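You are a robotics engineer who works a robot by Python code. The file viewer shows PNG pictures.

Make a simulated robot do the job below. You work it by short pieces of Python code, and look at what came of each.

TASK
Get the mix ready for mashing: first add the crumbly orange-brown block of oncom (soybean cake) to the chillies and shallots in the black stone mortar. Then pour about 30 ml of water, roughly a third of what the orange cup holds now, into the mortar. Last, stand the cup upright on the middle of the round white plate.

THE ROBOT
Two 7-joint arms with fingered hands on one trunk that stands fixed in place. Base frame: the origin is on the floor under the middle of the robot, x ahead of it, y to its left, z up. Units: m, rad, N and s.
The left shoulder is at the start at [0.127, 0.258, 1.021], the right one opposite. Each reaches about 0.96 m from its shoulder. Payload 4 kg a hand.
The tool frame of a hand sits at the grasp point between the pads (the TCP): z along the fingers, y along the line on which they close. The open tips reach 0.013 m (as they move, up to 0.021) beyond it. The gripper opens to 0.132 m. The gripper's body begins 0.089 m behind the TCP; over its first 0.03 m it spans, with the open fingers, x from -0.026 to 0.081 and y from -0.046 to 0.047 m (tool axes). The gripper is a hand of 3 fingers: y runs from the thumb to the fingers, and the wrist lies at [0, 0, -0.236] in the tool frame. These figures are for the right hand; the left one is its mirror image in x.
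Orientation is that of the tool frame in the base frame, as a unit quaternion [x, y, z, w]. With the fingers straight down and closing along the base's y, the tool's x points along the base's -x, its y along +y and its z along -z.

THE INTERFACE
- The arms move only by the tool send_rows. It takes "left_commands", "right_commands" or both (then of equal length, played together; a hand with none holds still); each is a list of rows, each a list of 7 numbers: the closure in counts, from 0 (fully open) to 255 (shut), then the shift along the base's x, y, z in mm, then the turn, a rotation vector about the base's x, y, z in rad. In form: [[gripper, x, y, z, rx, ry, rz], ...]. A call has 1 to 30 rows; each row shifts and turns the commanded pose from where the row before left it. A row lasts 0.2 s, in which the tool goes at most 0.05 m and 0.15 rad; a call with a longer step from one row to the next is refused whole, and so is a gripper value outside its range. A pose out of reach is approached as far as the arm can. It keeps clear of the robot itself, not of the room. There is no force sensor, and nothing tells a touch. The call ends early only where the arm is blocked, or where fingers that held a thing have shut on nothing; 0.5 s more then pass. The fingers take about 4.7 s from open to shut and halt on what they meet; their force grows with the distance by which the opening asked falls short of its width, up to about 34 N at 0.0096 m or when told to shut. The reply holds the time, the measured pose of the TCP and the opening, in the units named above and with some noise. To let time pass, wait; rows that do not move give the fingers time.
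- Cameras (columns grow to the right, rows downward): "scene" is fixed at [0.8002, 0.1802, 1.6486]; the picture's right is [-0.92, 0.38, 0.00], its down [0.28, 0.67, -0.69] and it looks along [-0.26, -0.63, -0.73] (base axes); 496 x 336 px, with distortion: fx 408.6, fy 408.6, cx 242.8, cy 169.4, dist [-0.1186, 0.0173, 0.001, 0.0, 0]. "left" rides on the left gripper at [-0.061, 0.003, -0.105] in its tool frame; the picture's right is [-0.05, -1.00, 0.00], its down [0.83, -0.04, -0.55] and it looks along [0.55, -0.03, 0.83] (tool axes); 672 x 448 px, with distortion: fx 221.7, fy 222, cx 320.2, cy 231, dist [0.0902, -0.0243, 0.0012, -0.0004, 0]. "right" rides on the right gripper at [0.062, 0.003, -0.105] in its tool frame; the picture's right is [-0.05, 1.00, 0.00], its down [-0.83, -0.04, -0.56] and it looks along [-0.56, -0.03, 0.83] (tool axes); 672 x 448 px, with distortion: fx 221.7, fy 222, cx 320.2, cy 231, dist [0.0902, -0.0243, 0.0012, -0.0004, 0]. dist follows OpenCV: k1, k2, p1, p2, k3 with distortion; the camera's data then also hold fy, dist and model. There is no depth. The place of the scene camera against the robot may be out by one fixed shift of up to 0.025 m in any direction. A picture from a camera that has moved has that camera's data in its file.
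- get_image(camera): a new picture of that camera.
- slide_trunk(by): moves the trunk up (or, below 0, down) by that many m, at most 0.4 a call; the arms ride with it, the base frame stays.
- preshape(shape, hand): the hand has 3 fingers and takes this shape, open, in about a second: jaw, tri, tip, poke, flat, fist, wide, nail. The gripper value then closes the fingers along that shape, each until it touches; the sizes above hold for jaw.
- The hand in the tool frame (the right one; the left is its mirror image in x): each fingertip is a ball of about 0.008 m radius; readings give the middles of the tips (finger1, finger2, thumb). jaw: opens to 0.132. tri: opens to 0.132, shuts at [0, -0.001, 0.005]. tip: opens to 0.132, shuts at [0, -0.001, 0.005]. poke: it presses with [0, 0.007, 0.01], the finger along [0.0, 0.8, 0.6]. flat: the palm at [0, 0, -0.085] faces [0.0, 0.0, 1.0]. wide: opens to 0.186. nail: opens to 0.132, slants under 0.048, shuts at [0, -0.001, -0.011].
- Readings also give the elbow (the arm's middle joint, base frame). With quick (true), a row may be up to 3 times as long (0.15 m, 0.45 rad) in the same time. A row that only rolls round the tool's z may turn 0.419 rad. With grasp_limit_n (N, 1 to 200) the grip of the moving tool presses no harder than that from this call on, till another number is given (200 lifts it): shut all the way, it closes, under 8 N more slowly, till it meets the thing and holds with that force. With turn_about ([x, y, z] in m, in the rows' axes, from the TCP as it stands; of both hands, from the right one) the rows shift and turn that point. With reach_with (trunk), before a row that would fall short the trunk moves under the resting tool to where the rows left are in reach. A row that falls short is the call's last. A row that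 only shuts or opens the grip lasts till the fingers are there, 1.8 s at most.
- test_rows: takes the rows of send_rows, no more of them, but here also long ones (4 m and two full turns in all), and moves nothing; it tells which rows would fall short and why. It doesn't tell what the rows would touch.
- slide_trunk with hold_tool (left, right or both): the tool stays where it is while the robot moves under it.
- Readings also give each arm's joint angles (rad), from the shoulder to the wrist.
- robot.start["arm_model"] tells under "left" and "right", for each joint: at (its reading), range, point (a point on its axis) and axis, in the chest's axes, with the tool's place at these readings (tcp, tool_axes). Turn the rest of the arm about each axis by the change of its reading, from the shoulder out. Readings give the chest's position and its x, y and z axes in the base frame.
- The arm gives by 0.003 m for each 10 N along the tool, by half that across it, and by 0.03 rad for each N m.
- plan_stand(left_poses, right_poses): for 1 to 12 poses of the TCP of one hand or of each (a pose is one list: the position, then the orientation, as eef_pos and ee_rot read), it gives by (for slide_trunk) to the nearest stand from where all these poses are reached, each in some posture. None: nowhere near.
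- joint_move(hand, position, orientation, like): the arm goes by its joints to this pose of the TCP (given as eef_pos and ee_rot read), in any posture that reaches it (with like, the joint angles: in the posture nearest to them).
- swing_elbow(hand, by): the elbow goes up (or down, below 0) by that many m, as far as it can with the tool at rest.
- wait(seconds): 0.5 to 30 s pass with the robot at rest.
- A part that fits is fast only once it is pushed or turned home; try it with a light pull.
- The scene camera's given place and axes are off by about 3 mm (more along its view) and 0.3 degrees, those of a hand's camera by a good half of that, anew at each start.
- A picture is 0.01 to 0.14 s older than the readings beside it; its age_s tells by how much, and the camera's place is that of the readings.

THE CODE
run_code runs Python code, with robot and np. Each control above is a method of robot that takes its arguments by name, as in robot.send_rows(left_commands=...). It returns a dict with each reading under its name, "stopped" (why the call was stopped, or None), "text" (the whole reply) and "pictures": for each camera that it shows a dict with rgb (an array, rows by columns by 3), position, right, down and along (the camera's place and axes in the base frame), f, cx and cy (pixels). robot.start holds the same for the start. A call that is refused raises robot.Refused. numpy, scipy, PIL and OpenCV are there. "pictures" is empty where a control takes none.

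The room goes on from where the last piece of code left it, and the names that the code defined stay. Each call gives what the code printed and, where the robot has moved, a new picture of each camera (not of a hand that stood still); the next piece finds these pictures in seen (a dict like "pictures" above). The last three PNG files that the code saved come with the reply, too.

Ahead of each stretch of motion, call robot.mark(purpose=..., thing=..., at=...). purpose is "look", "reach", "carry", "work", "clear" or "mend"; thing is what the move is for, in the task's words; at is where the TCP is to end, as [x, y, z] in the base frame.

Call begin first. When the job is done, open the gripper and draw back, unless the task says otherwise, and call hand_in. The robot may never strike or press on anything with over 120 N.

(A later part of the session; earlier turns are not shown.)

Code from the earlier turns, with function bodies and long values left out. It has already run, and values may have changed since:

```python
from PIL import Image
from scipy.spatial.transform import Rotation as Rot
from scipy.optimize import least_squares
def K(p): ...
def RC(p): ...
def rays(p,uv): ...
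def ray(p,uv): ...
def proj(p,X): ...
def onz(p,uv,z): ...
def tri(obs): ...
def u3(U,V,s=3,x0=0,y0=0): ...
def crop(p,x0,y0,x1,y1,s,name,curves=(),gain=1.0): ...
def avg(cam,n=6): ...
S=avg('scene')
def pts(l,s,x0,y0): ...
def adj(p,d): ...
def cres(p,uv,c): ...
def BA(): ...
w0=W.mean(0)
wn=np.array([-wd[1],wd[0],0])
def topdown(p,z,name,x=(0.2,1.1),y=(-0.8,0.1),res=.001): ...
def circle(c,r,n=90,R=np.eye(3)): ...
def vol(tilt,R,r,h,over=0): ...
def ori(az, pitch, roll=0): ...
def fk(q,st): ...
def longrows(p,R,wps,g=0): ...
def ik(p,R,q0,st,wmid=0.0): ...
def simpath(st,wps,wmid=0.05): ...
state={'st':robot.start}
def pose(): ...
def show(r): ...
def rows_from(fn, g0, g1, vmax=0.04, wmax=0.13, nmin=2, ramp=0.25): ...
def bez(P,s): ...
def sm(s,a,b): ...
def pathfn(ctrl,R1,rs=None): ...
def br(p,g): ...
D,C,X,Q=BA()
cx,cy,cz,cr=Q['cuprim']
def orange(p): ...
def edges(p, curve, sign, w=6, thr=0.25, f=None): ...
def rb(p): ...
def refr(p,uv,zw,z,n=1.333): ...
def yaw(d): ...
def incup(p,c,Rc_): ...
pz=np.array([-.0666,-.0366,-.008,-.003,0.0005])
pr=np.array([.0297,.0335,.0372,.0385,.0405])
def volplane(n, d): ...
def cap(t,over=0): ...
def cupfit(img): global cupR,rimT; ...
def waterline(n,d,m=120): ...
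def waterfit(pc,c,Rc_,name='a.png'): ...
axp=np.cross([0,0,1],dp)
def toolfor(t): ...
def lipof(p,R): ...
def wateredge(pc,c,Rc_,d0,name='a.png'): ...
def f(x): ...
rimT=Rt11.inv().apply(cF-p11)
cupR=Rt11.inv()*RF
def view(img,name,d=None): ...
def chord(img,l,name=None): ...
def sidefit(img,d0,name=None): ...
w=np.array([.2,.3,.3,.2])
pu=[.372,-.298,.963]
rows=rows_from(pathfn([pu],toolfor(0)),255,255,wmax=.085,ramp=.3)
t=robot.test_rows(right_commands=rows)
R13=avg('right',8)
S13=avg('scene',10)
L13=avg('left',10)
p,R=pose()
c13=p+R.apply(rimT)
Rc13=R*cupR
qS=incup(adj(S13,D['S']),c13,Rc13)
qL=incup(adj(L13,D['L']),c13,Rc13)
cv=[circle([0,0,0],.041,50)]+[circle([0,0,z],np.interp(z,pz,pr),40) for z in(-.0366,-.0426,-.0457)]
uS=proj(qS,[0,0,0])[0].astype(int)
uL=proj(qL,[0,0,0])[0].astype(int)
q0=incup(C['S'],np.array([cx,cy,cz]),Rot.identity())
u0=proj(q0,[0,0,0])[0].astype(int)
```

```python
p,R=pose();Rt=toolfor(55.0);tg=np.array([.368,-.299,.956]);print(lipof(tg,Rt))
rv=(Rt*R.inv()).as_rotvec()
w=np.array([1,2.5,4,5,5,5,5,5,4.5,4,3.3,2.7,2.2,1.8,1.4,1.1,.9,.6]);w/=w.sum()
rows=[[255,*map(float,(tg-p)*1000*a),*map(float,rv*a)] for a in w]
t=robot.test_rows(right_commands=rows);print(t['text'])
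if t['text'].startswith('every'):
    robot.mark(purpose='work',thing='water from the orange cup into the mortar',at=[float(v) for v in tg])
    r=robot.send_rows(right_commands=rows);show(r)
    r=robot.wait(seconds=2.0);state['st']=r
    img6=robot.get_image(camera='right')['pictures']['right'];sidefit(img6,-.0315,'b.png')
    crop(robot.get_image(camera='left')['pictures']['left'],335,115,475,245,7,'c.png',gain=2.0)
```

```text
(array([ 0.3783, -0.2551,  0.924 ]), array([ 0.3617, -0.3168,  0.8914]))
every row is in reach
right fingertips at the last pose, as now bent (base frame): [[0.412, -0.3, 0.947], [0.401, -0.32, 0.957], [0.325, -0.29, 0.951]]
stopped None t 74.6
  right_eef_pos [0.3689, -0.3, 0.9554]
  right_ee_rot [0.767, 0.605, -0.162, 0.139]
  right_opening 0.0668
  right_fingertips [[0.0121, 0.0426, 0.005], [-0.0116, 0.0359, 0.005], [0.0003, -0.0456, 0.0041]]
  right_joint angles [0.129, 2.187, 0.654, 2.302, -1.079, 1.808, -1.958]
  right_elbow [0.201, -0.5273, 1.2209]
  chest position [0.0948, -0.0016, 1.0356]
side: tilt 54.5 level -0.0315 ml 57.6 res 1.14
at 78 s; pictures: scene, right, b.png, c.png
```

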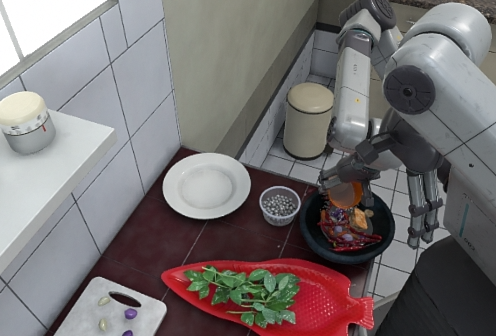

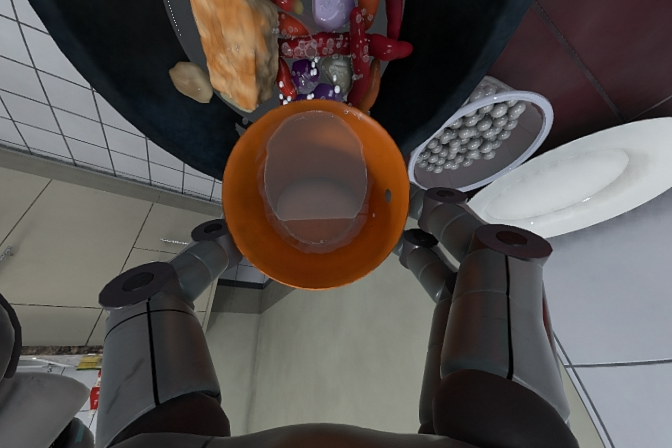

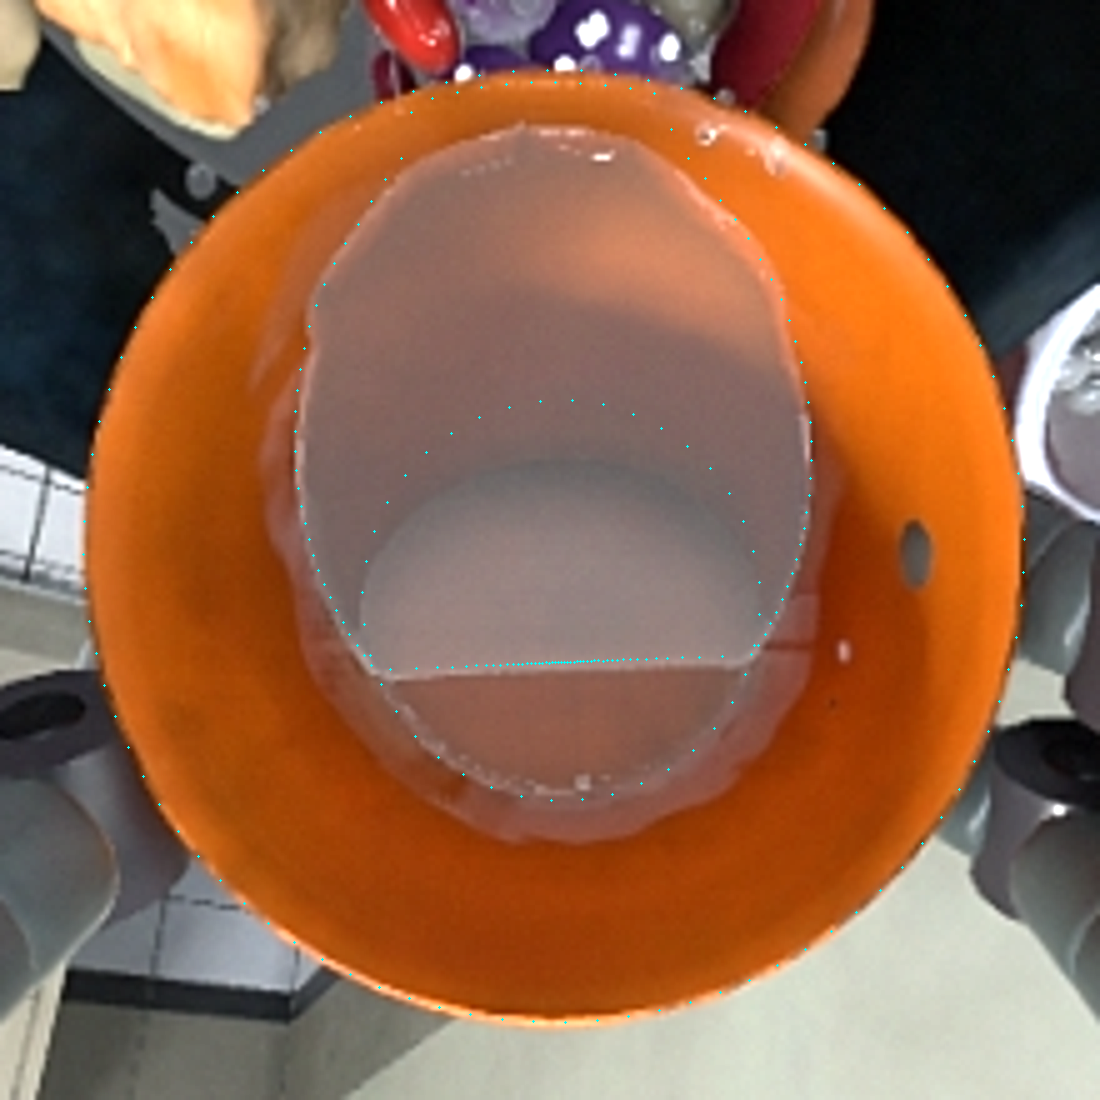

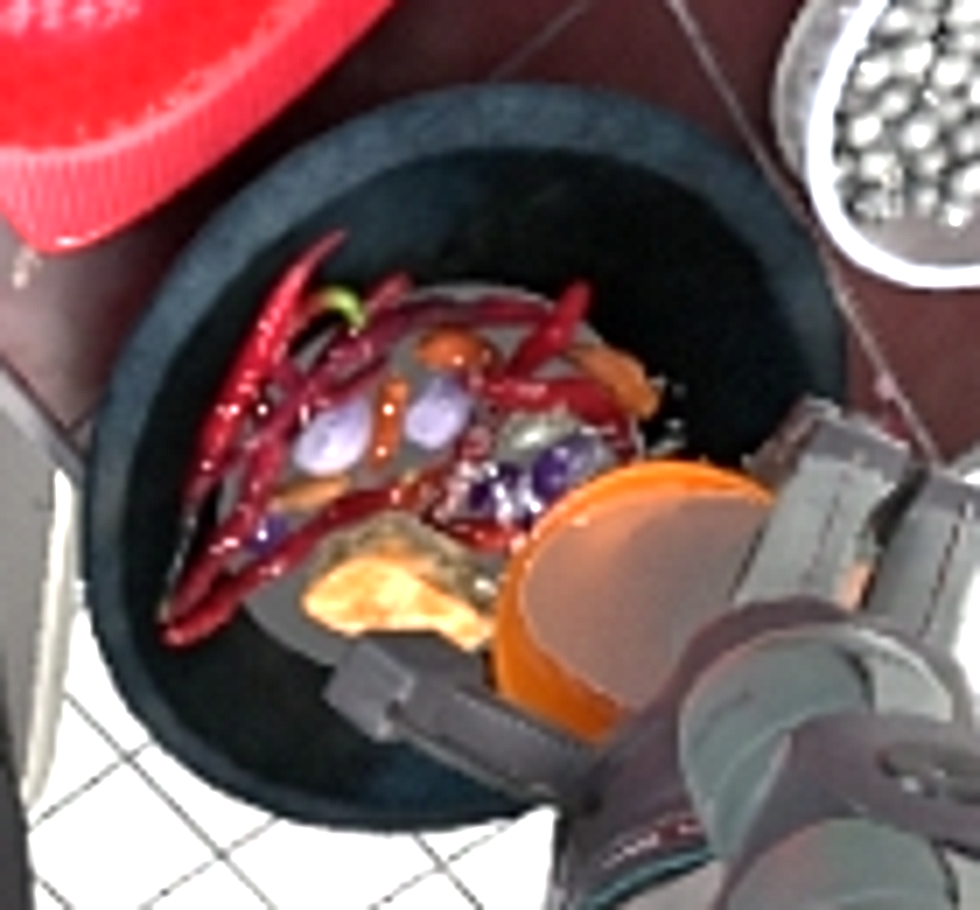

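```python
sidefit(robot.get_image(camera='right')['pictures']['right'],-.0316)
pu=[.378,-.302,.967]
rows=rows_from(pathfn([pu],toolfor(0)),255,255,wmax=.085,ramp=.3);print(len(rows))
t=robot.test_rows(right_commands=rows);print(t['text'])
if t['text'].startswith('every'):
    robot.mark(purpose='work',thing='water from the orange cup into the mortar',at=pu)
    r=robot.send_rows(right_commands=rows);show(r)
    sidefit(robot.get_image(camera='right')['pictures']['right'],-.045,'a.png')
```

```text
side: tilt 54.5 level -0.0316 ml 57.1 res 0.93
16
every row is in reach
right fingertips at the last pose, as now bent (base frame): [[0.422, -0.299, 0.97], [0.411, -0.318, 0.958], [0.335, -0.287, 0.961]]
stopped None t 84.9
  right_eef_pos [0.3769, -0.3012, 0.966]
  right_ee_rot [0.764, 0.593, 0.211, -0.143]
  right_opening 0.0668
  right_fingertips [[0.0121, 0.0426, 0.005], [-0.0116, 0.0359, 0.005], [0.0003, -0.0456, 0.0041]]
  right_joint angles [0.243, 1.173, 0.778, 2.304, -1.136, 1.868, -2.135]
  right_elbow [0.1358, -0.5803, 0.912]
  chest position [0.0939, -0.0023, 1.0351]
side: tilt 0.6 level -0.0454 ml 64.2 res 0.40
at 85 s; pictures: scene, right, a.png
```

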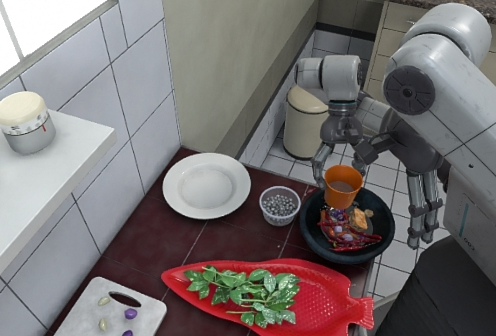

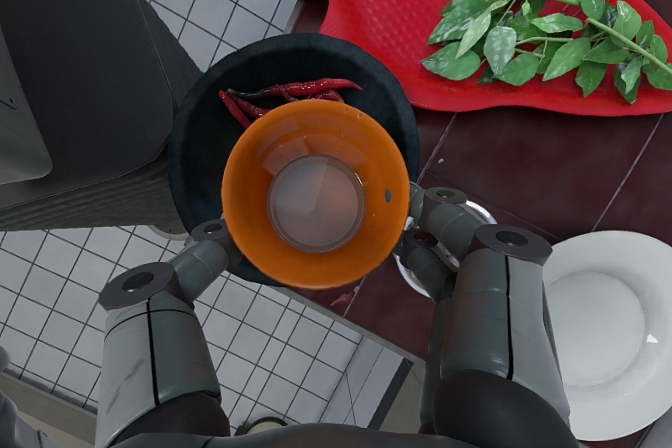

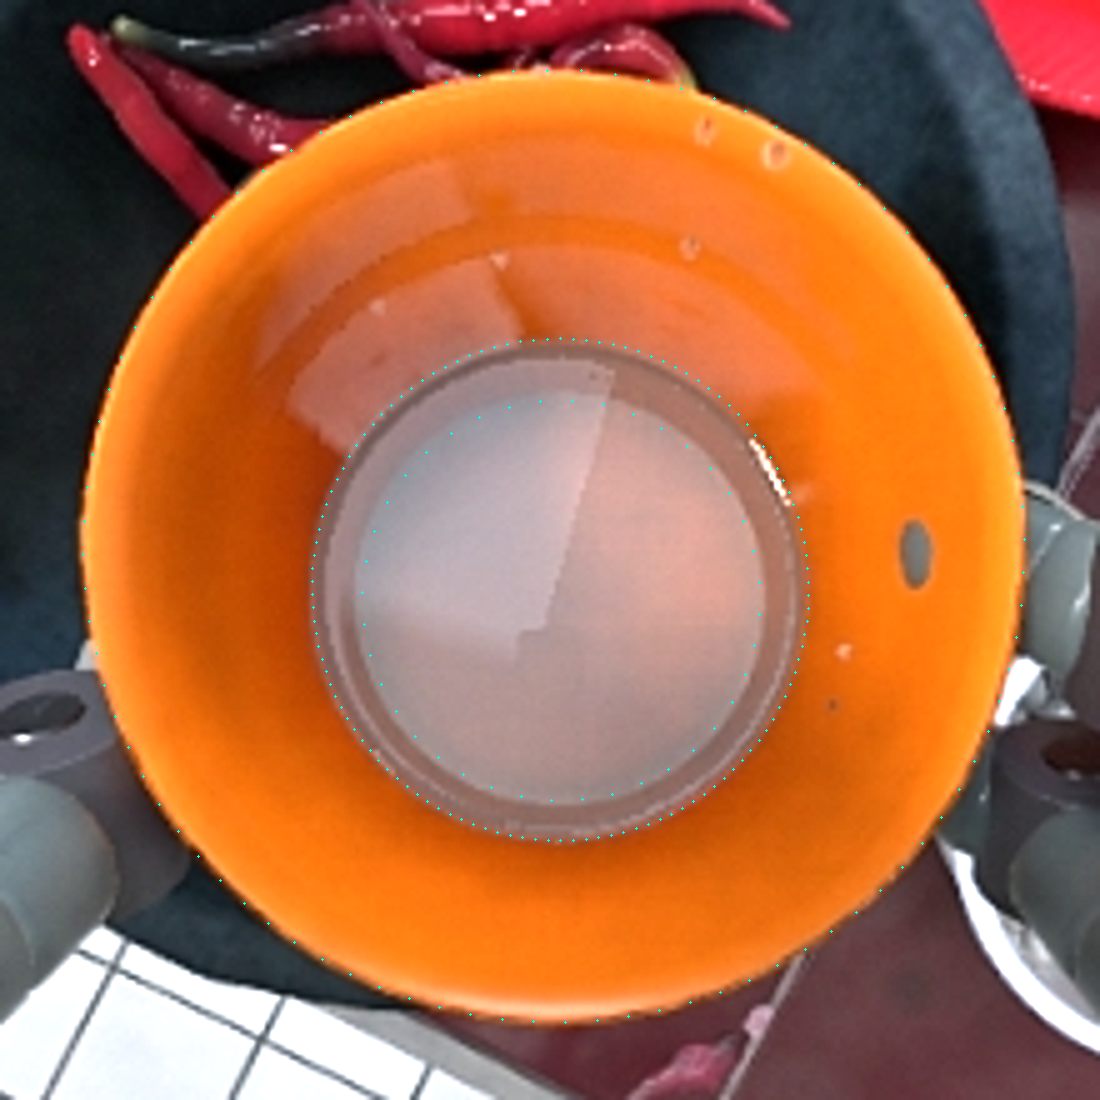

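```python
Rs=yaw(-58)*toolfor(0)
pc_=np.array([.6253,-.5127,.828+.071]);ps=pc_-Rs.apply(rimT);print(ps)
fn=pathfn([[.50,-.41,.985],ps+[-.004,.003,.10],ps+[0,0,.014]],Rs,(0.0,.85))
for s in np.linspace(0,1,11):
    a,b=fn(s);print('cup floor',(a+b.apply(rimT)-[0,0,.071]).round(3),'wrist to wall %.3f'%((a+b.apply([0,0,-.236])-w0)@wn))
rows=rows_from(fn,255,255,vmax=.024,wmax=.1,ramp=.25);print(len(rows))
t=robot.test_rows(right_commands=rows);print(t['text'])
if t['text'].startswith('every'):
    robot.mark(purpose='carry',thing='orange cup',at=[float(v) for v in ps])
    r=robot.send_rows(right_commands=rows);show(r)
    sidefit(robot.get_image(camera='right')['pictures']['right'],-.045,'a.png')
```

```text
[ 0.6151 -0.5173  0.8804]
cup floor [ 0.379 -0.29   0.913] wrist to wall 0.417
cup floor [ 0.415 -0.322  0.918] wrist to wall 0.372
cup floor [ 0.452 -0.354  0.922] wrist to wall 0.336
cup floor [ 0.487 -0.385  0.923] wrist to wall 0.308
cup floor [ 0.519 -0.414  0.921] wrist to wall 0.287
cup floor [ 0.549 -0.441  0.917] wrist to wall 0.270
cup floor [ 0.574 -0.465  0.91 ] wrist to wall 0.255
cup floor [ 0.595 -0.484  0.899] wrist to wall 0.242
cup floor [ 0.611 -0.499  0.884] wrist to wall 0.228
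cup floor [ 0.621 -0.509  0.865] wrist to wall 0.216
cup floor [ 0.625 -0.513  0.842] wrist to wall 0.210
21
every row is in reach
right fingertips at the last pose, as now bent (base frame): [[0.641, -0.553, 0.898], [0.619, -0.554, 0.886], [0.605, -0.474, 0.89]]
stopped None t 90.7
  right_eef_pos [0.618, -0.519, 0.8958]
  right_ee_rot [0.954, 0.148, 0.26, -0.019]
  right_opening 0.0668
  right_fingertips [[0.0121, 0.0426, 0.005], [-0.0116, 0.0359, 0.005], [0.0003, -0.0456, 0.0041]]
  right_joint angles [0.133, 1.426, 0.548, 1.702, -1.592, 1.372, -1.815]
  right_elbow [0.1443, -0.5969, 0.9822]
  chest position [0.0947, -0.0021, 1.0324]
side: tilt 0.3 level -0.0450 ml 65.6 res 0.40
at 91 s; pictures: scene, right, a.png
```

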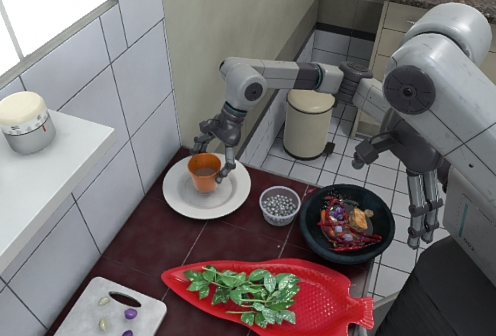

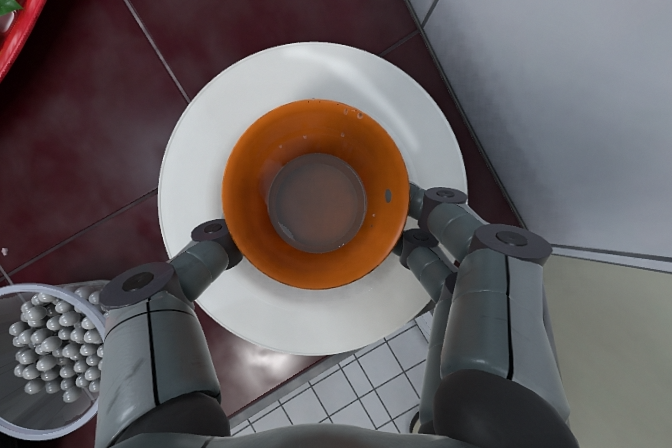

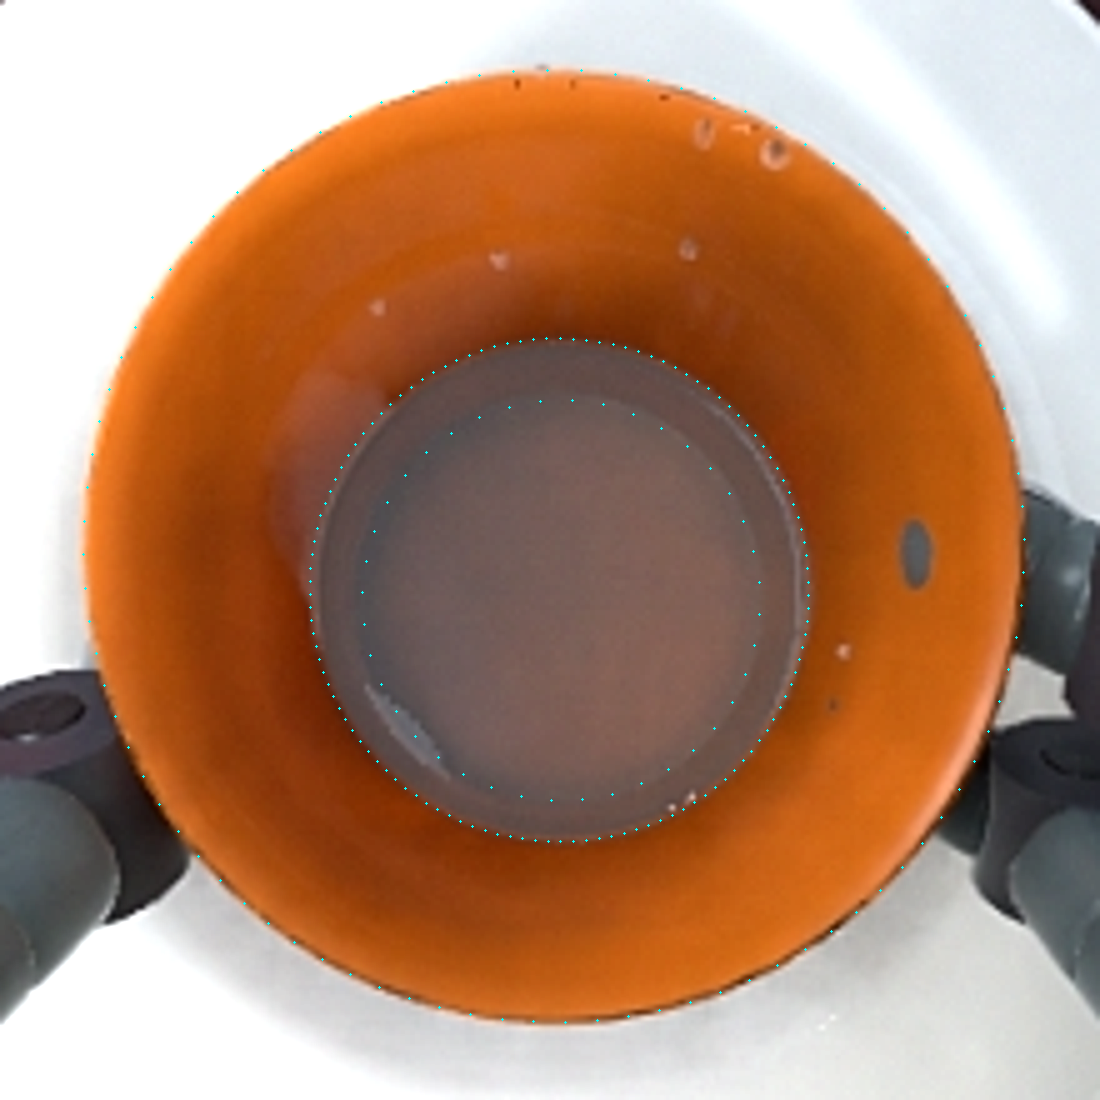

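```python
R14=adj(seen['right'],D['R'])
e=edges(R14,circle(Q['plate'][:3],Q['plate'][3]),-1,7,f=R14['rgb'].astype(float).mean(2)/200)
s=least_squares(lambda x:cres(R14,e,np.r_[x[:2],.846,x[2]]),[.625,-.512,.114],loss='cauchy',f_scale=.5);print('plate',s.x)
p,R=pose();print('cup rim',p+R.apply(rimT))
Rs=toolfor(0);ps=np.r_[s.x[:2],.828+.0705]-Rs.apply(rimT);print(ps)
if np.linalg.norm(ps-p)<.025:
    rows=rows_from(pathfn([ps+[0,0,.008],ps],Rs),255,255,vmax=.006,nmin=4);print(len(rows))
    r=robot.send_rows(right_commands=rows);show(r)
    sidefit(robot.get_image(camera='right')['pictures']['right'],-.045,'a.png')
    crop(robot.get_image(camera='left')['pictures']['left'],515,0,672,120,7,'b.png',gain=1.2)
    crop(robot.get_image(camera='scene')['pictures']['scene'],155,135,260,225,10,'c.png')
```

```text
plate [ 0.6249 -0.5141  0.1138]
cup rim [ 0.6281 -0.5144  0.9144]
[ 0.6146 -0.5187  0.8799]
4
stopped None t 91.8
  right_eef_pos [0.6125, -0.517, 0.8787]
  right_ee_rot [0.955, 0.147, 0.256, -0.021]
  right_opening 0.0668
  right_fingertips [[0.0121, 0.0426, 0.005], [-0.0116, 0.0359, 0.005], [0.0003, -0.0456, 0.0041]]
  right_joint angles [0.119, 1.393, 0.55, 1.721, -1.618, 1.374, -1.815]
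  right_elbow [0.1418, -0.5943, 0.9729]
  chest position [0.0947, -0.0022, 1.0324]
side: tilt 0.2 level -0.0452 ml 64.9 res 0.32
at 92 s; pictures: scene, right, a.png, b.png, c.png
```

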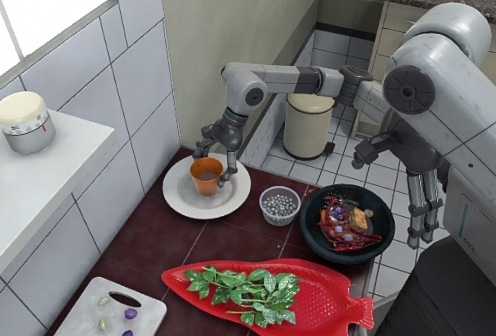

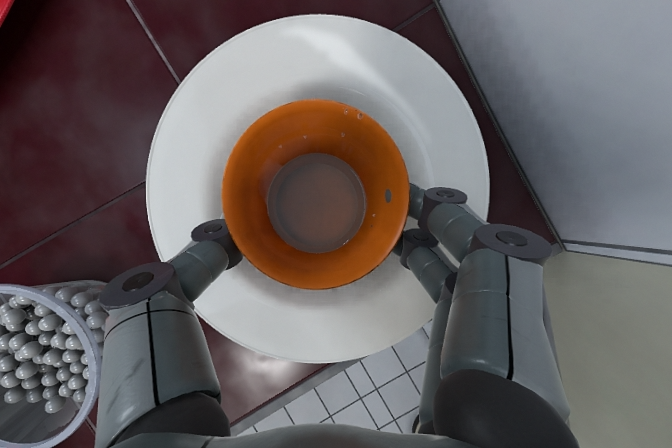

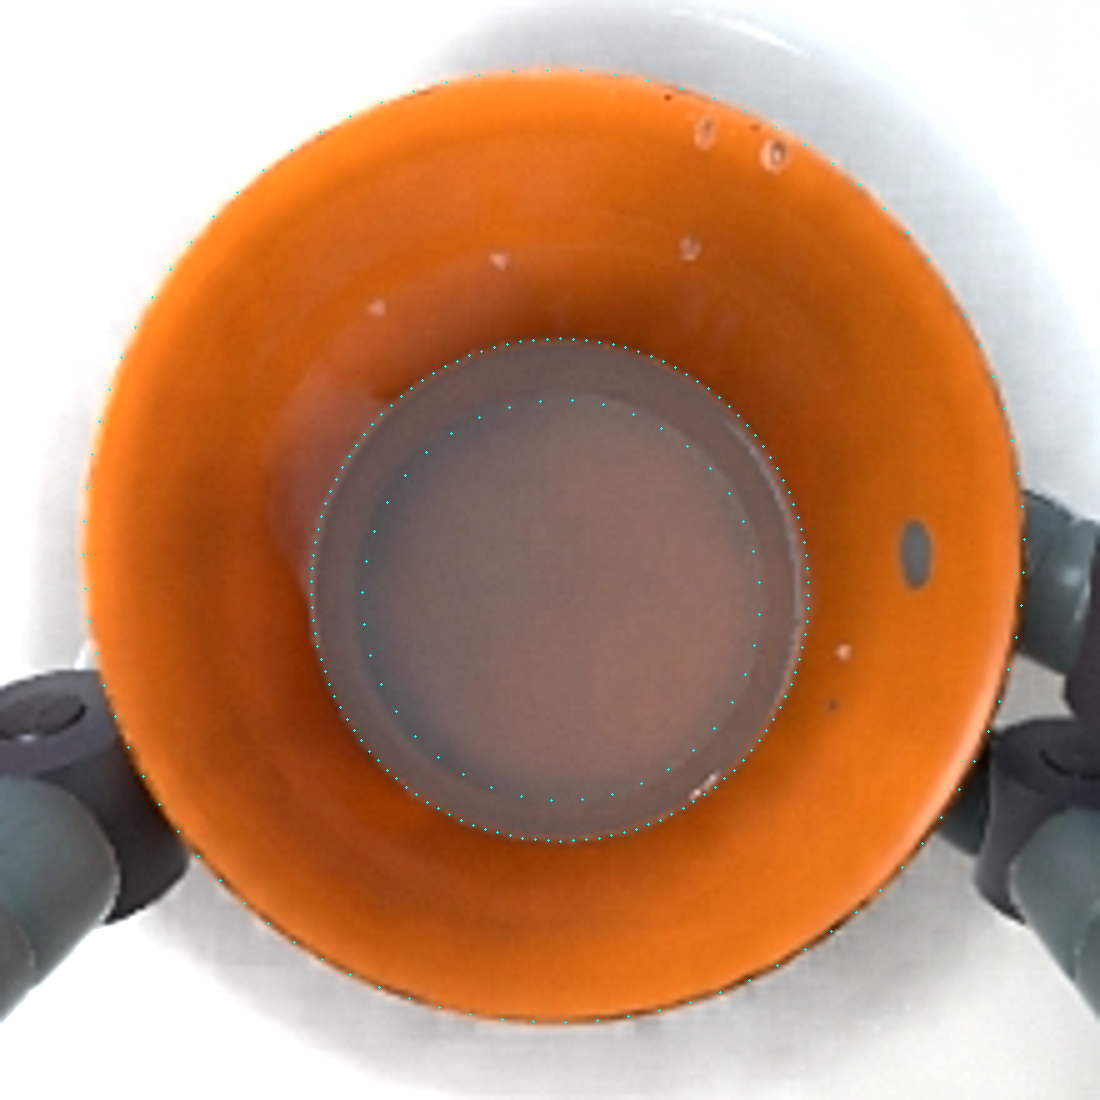

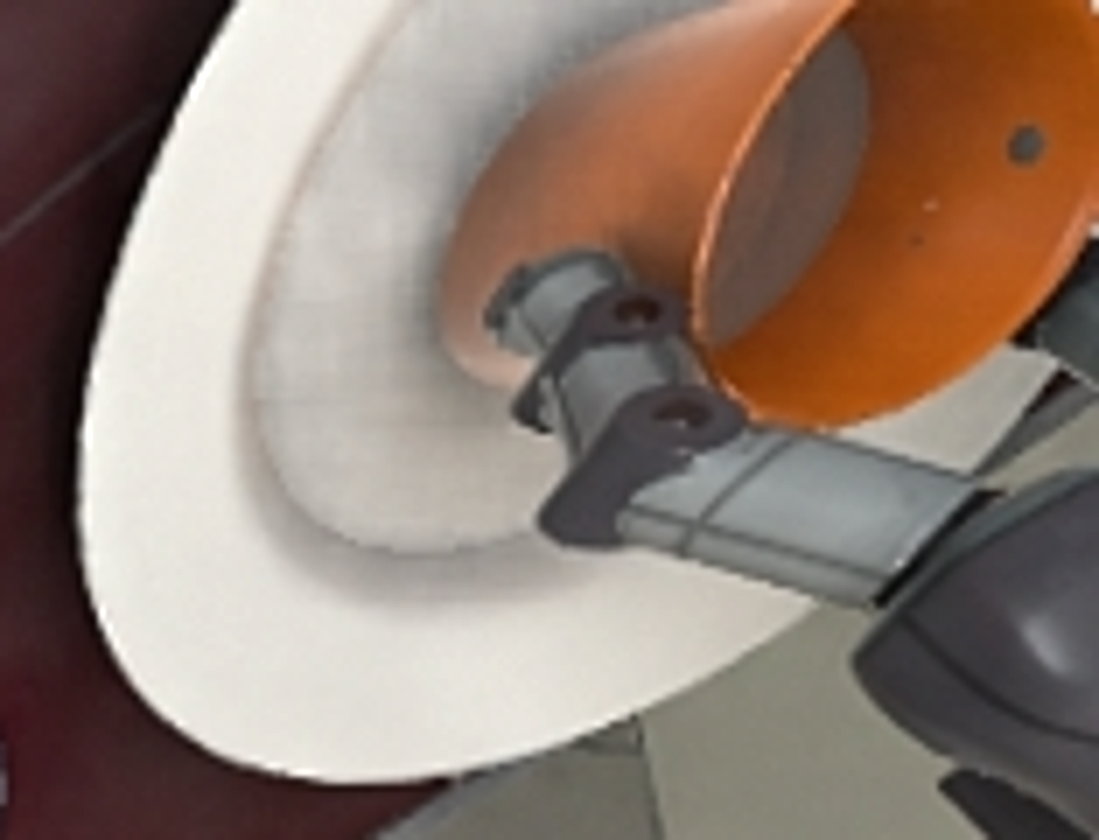

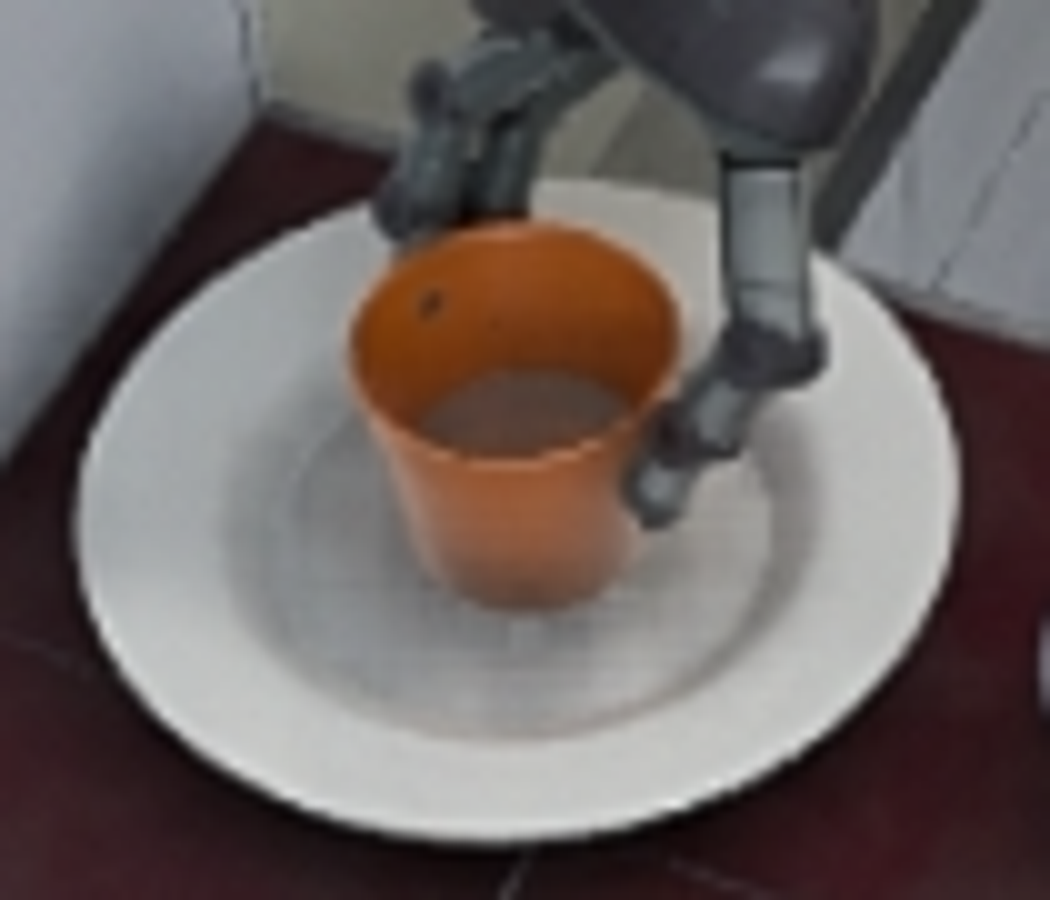

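```python
r=robot.send_rows(right_commands=[[255,0,0,-1.5,0,0,0]]);show(r)
p,R=pose()
robot.mark(purpose='clear',thing='orange cup',at=[.52,-.52,1.03])
r=robot.send_rows(right_commands=[[50,0,0,0,0,0,0]]);show(r)
view(robot.get_image(camera='right')['pictures']['right'],'a.png');
```

```text
stopped None t 92.3
  right_eef_pos [0.6122, -0.5169, 0.8782]
  right_ee_rot [0.955, 0.148, 0.256, -0.022]
  right_opening 0.0668
  right_fingertips [[0.0121, 0.0426, 0.005], [-0.0116, 0.0359, 0.005], [0.0003, -0.0456, 0.0041]]
  right_joint angles [0.117, 1.389, 0.552, 1.721, -1.62, 1.374, -1.817]
  right_elbow [0.1423, -0.5926, 0.9708]
  chest position [0.0947, -0.0022, 1.0324]
stopped None t 93.9
  right_eef_pos [0.6122, -0.5169, 0.8783]
  right_ee_rot [0.955, 0.148, 0.256, -0.022]
  right_opening 0.1047
  right_fingertips [[0.0119, 0.0612, 0.0048], [-0.0116, 0.0615, 0.0062], [-0.0012, -0.0621, 0.0039]]
  right_joint angles [0.117, 1.389, 0.552, 1.721, -1.62, 1.374, -1.817]
  right_elbow [0.1423, -0.5926, 0.9708]
  chest position [0.0946, -0.0021, 1.0324]
at 94 s; pictures: scene, right, a.png
```

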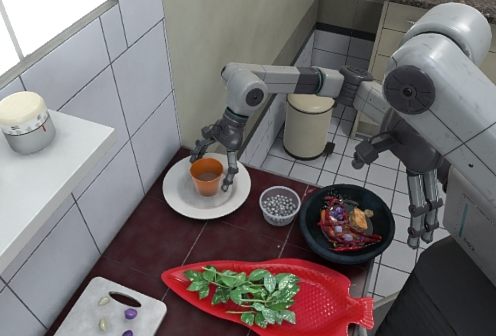

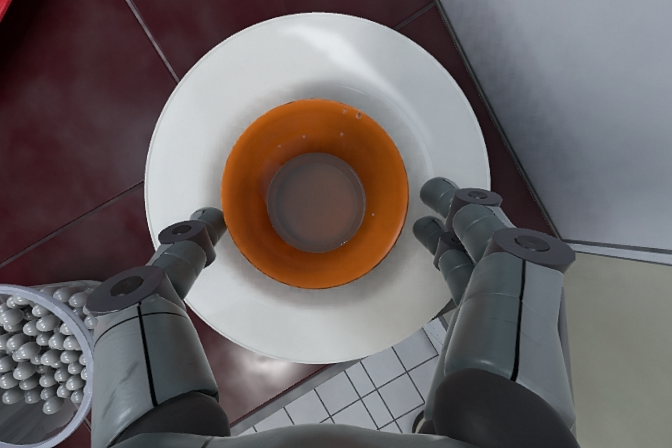

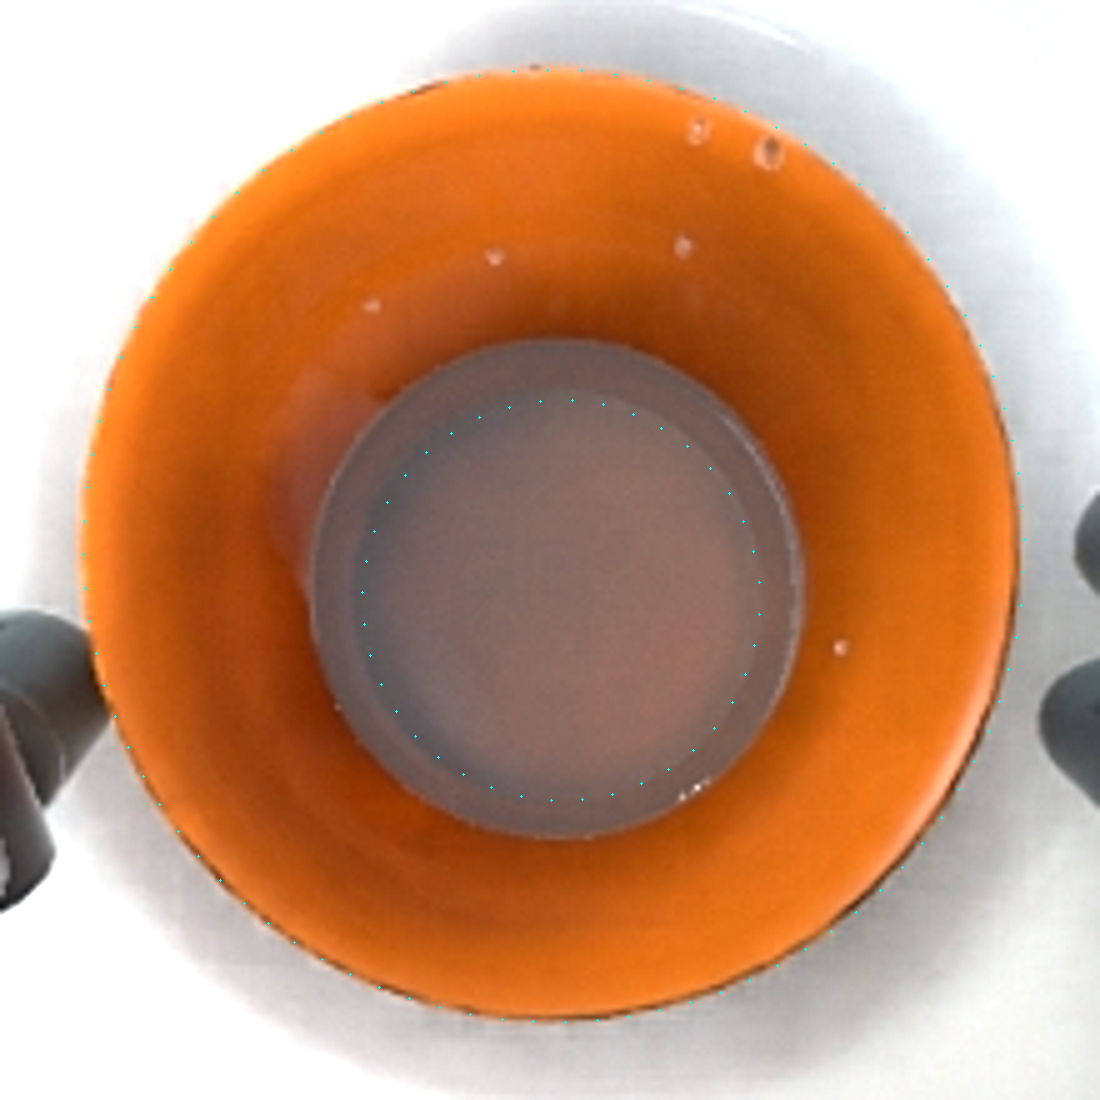

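```python
p,R=pose();tg=p+R.apply([0,0,-.17]);print(tg)
rows=rows_from(pathfn([tg],R),45,0,vmax=.035)
t=robot.test_rows(right_commands=rows);print(t['text'])
if t['text'].startswith('every'):
    robot.mark(purpose='clear',thing='orange cup',at=[float(v) for v in tg])
    r=robot.send_rows(right_commands=rows);show(r)
    Sf=avg('scene',5);Lf=avg('left',5)
    Image.fromarray(np.vstack([crop(S,100,135,410,336,4,None,gain=1.4),crop(Sf,100,135,410,336,4,None,gain=1.4)])).save('a.png')
    crop(Lf,320,0,672,250,4,'b.png',gain=1.7)
```

```text
[ 0.5302 -0.5369  1.0259]
every row is in reach
right fingertips at the last pose, as now bent (base frame): [[0.561, -0.591, 1.029], [0.542, -0.598, 1.016], [0.515, -0.477, 1.02]]
stopped None t 95.8
  right_eef_pos [0.5294, -0.5372, 1.0265]
  right_ee_rot [0.955, 0.148, 0.256, -0.022]
  right_opening 0.1311
  right_fingertips [[0.0127, 0.0739, 0.0049], [-0.0124, 0.0742, 0.0049], [0.0001, -0.076, 0.0038]]
  right_joint angles [0.244, 1.375, 0.871, 1.726, -1.578, 1.817, -1.813]
  right_elbow [0.1417, -0.5967, 0.9769]
  chest position [0.0945, -0.0021, 1.0324]
scene pos sd [0. 0. 0.] ax sd [0. 0. 0.]
left pos sd [0. 0. 0.] ax sd [0. 0. 0.]
at 96 s; pictures: scene, right, a.png, b.png
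```

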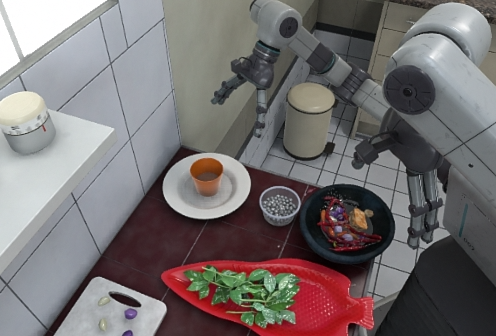

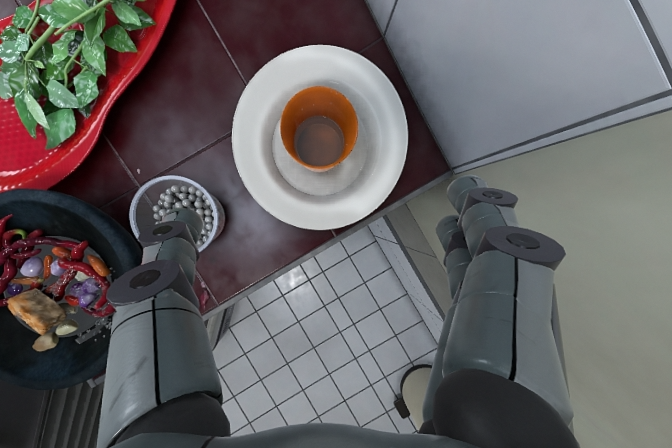

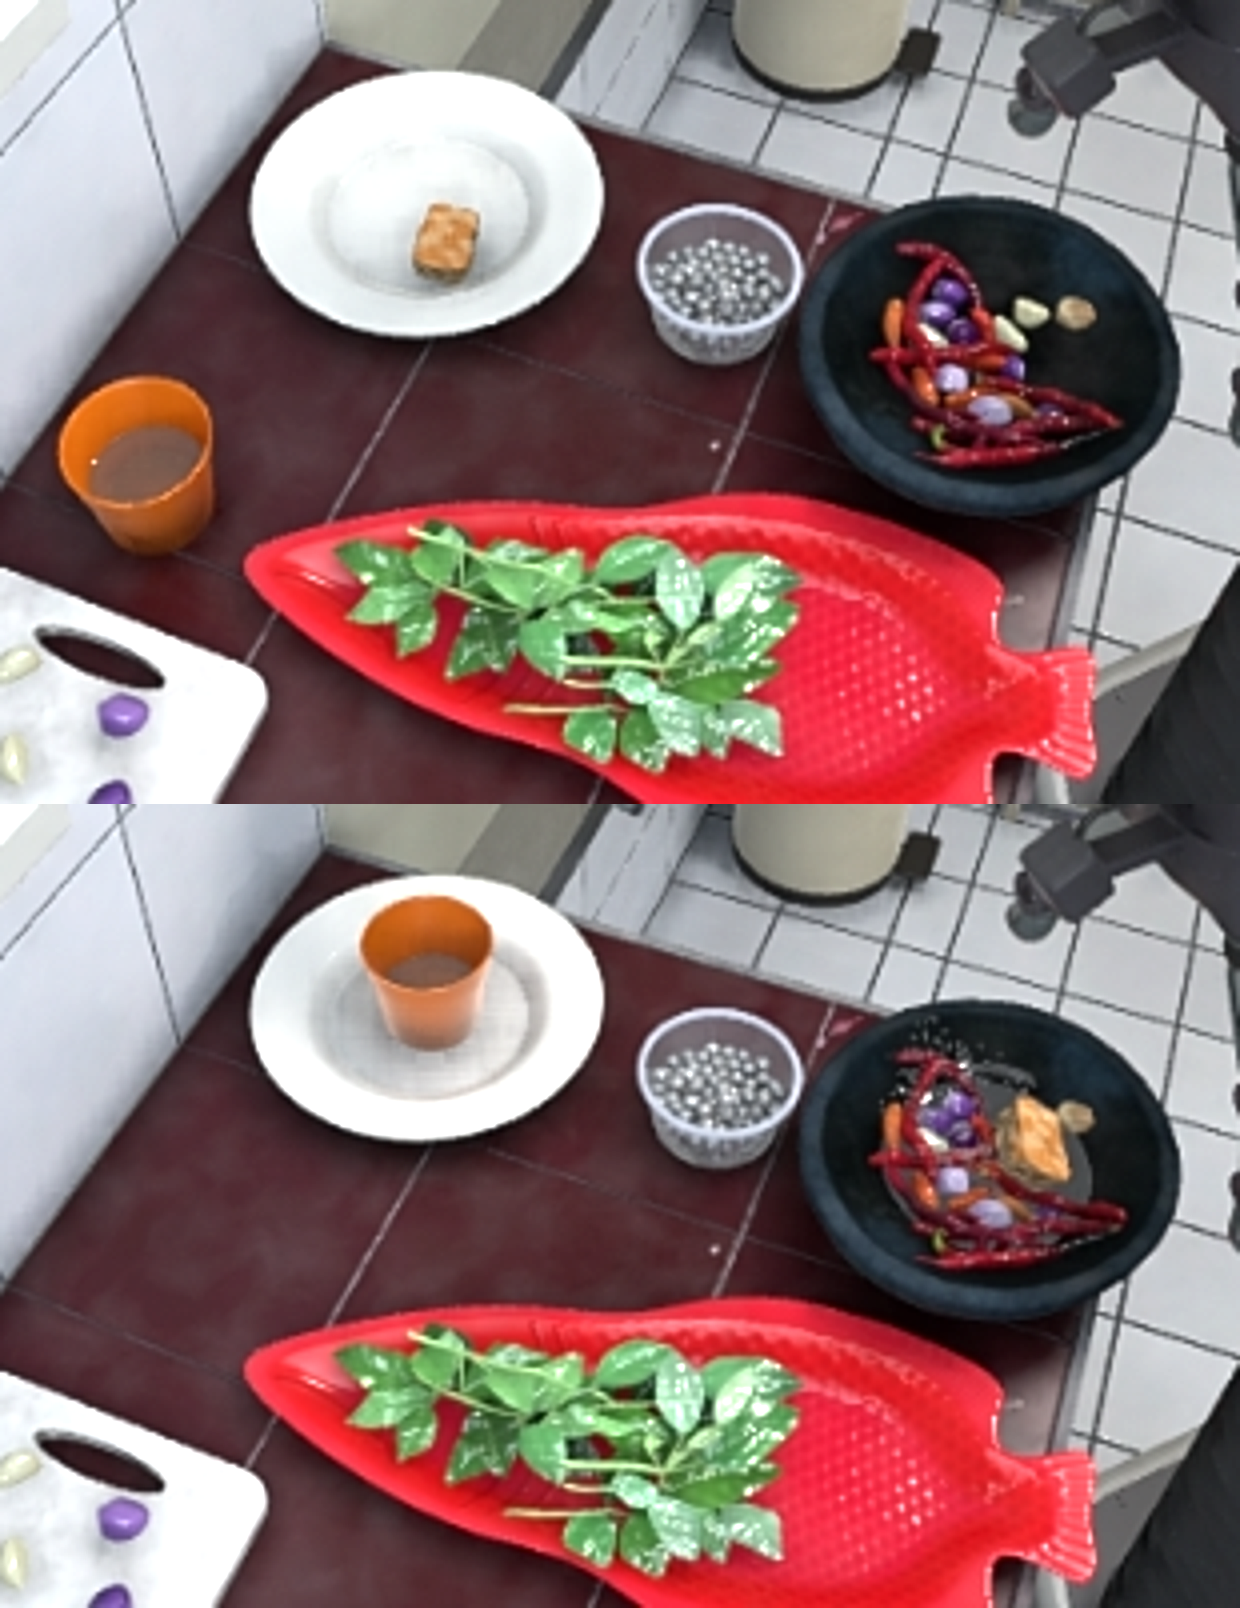

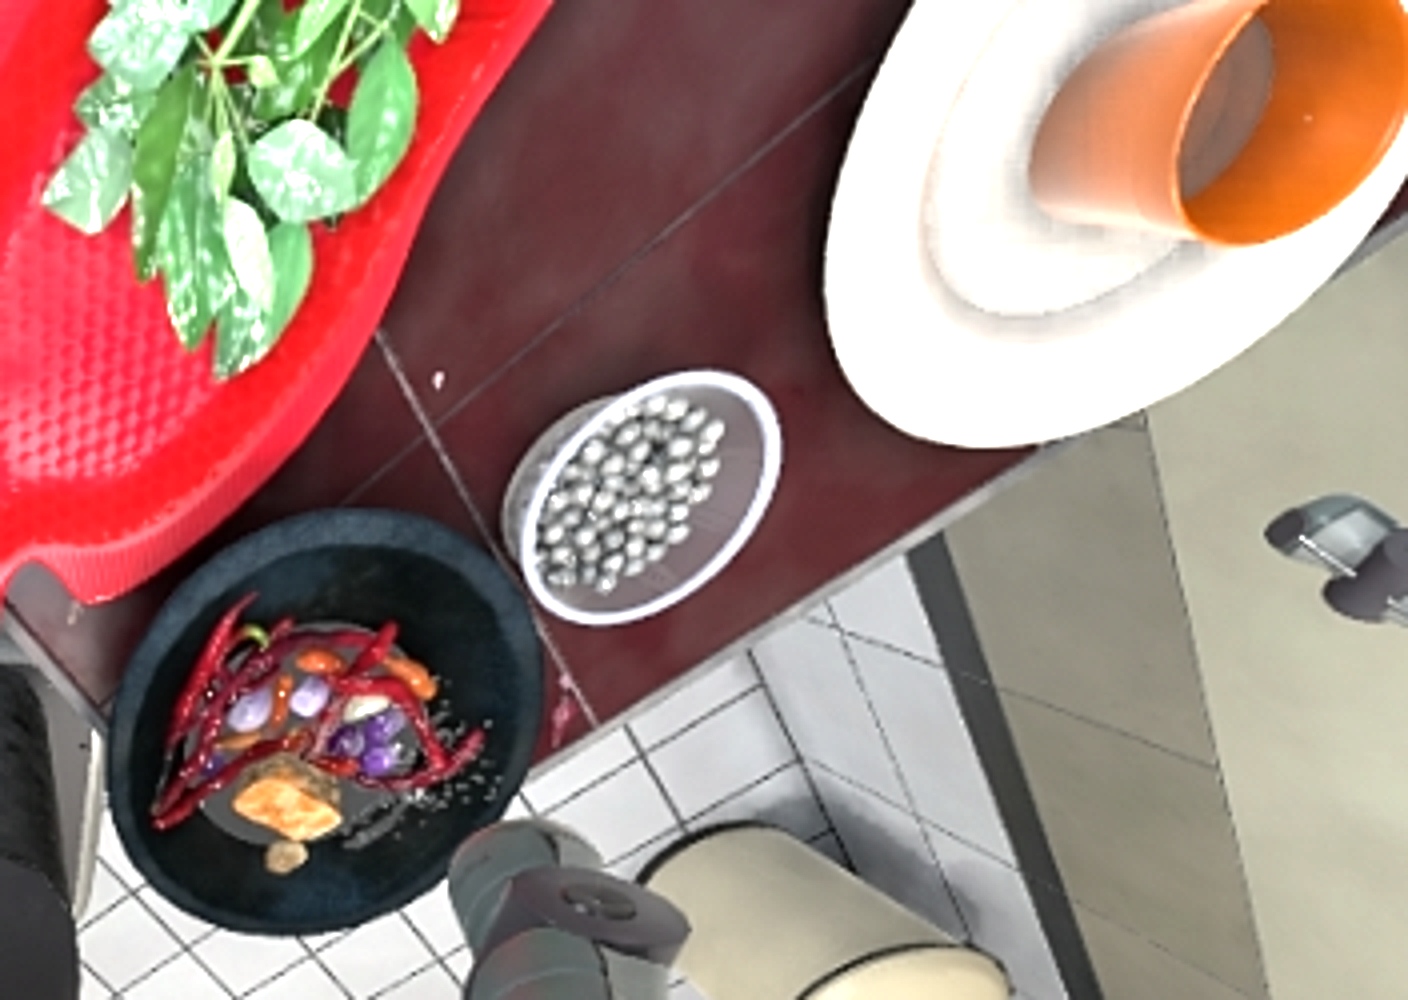

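Request:
hand_in()

```text
Handed in.
```

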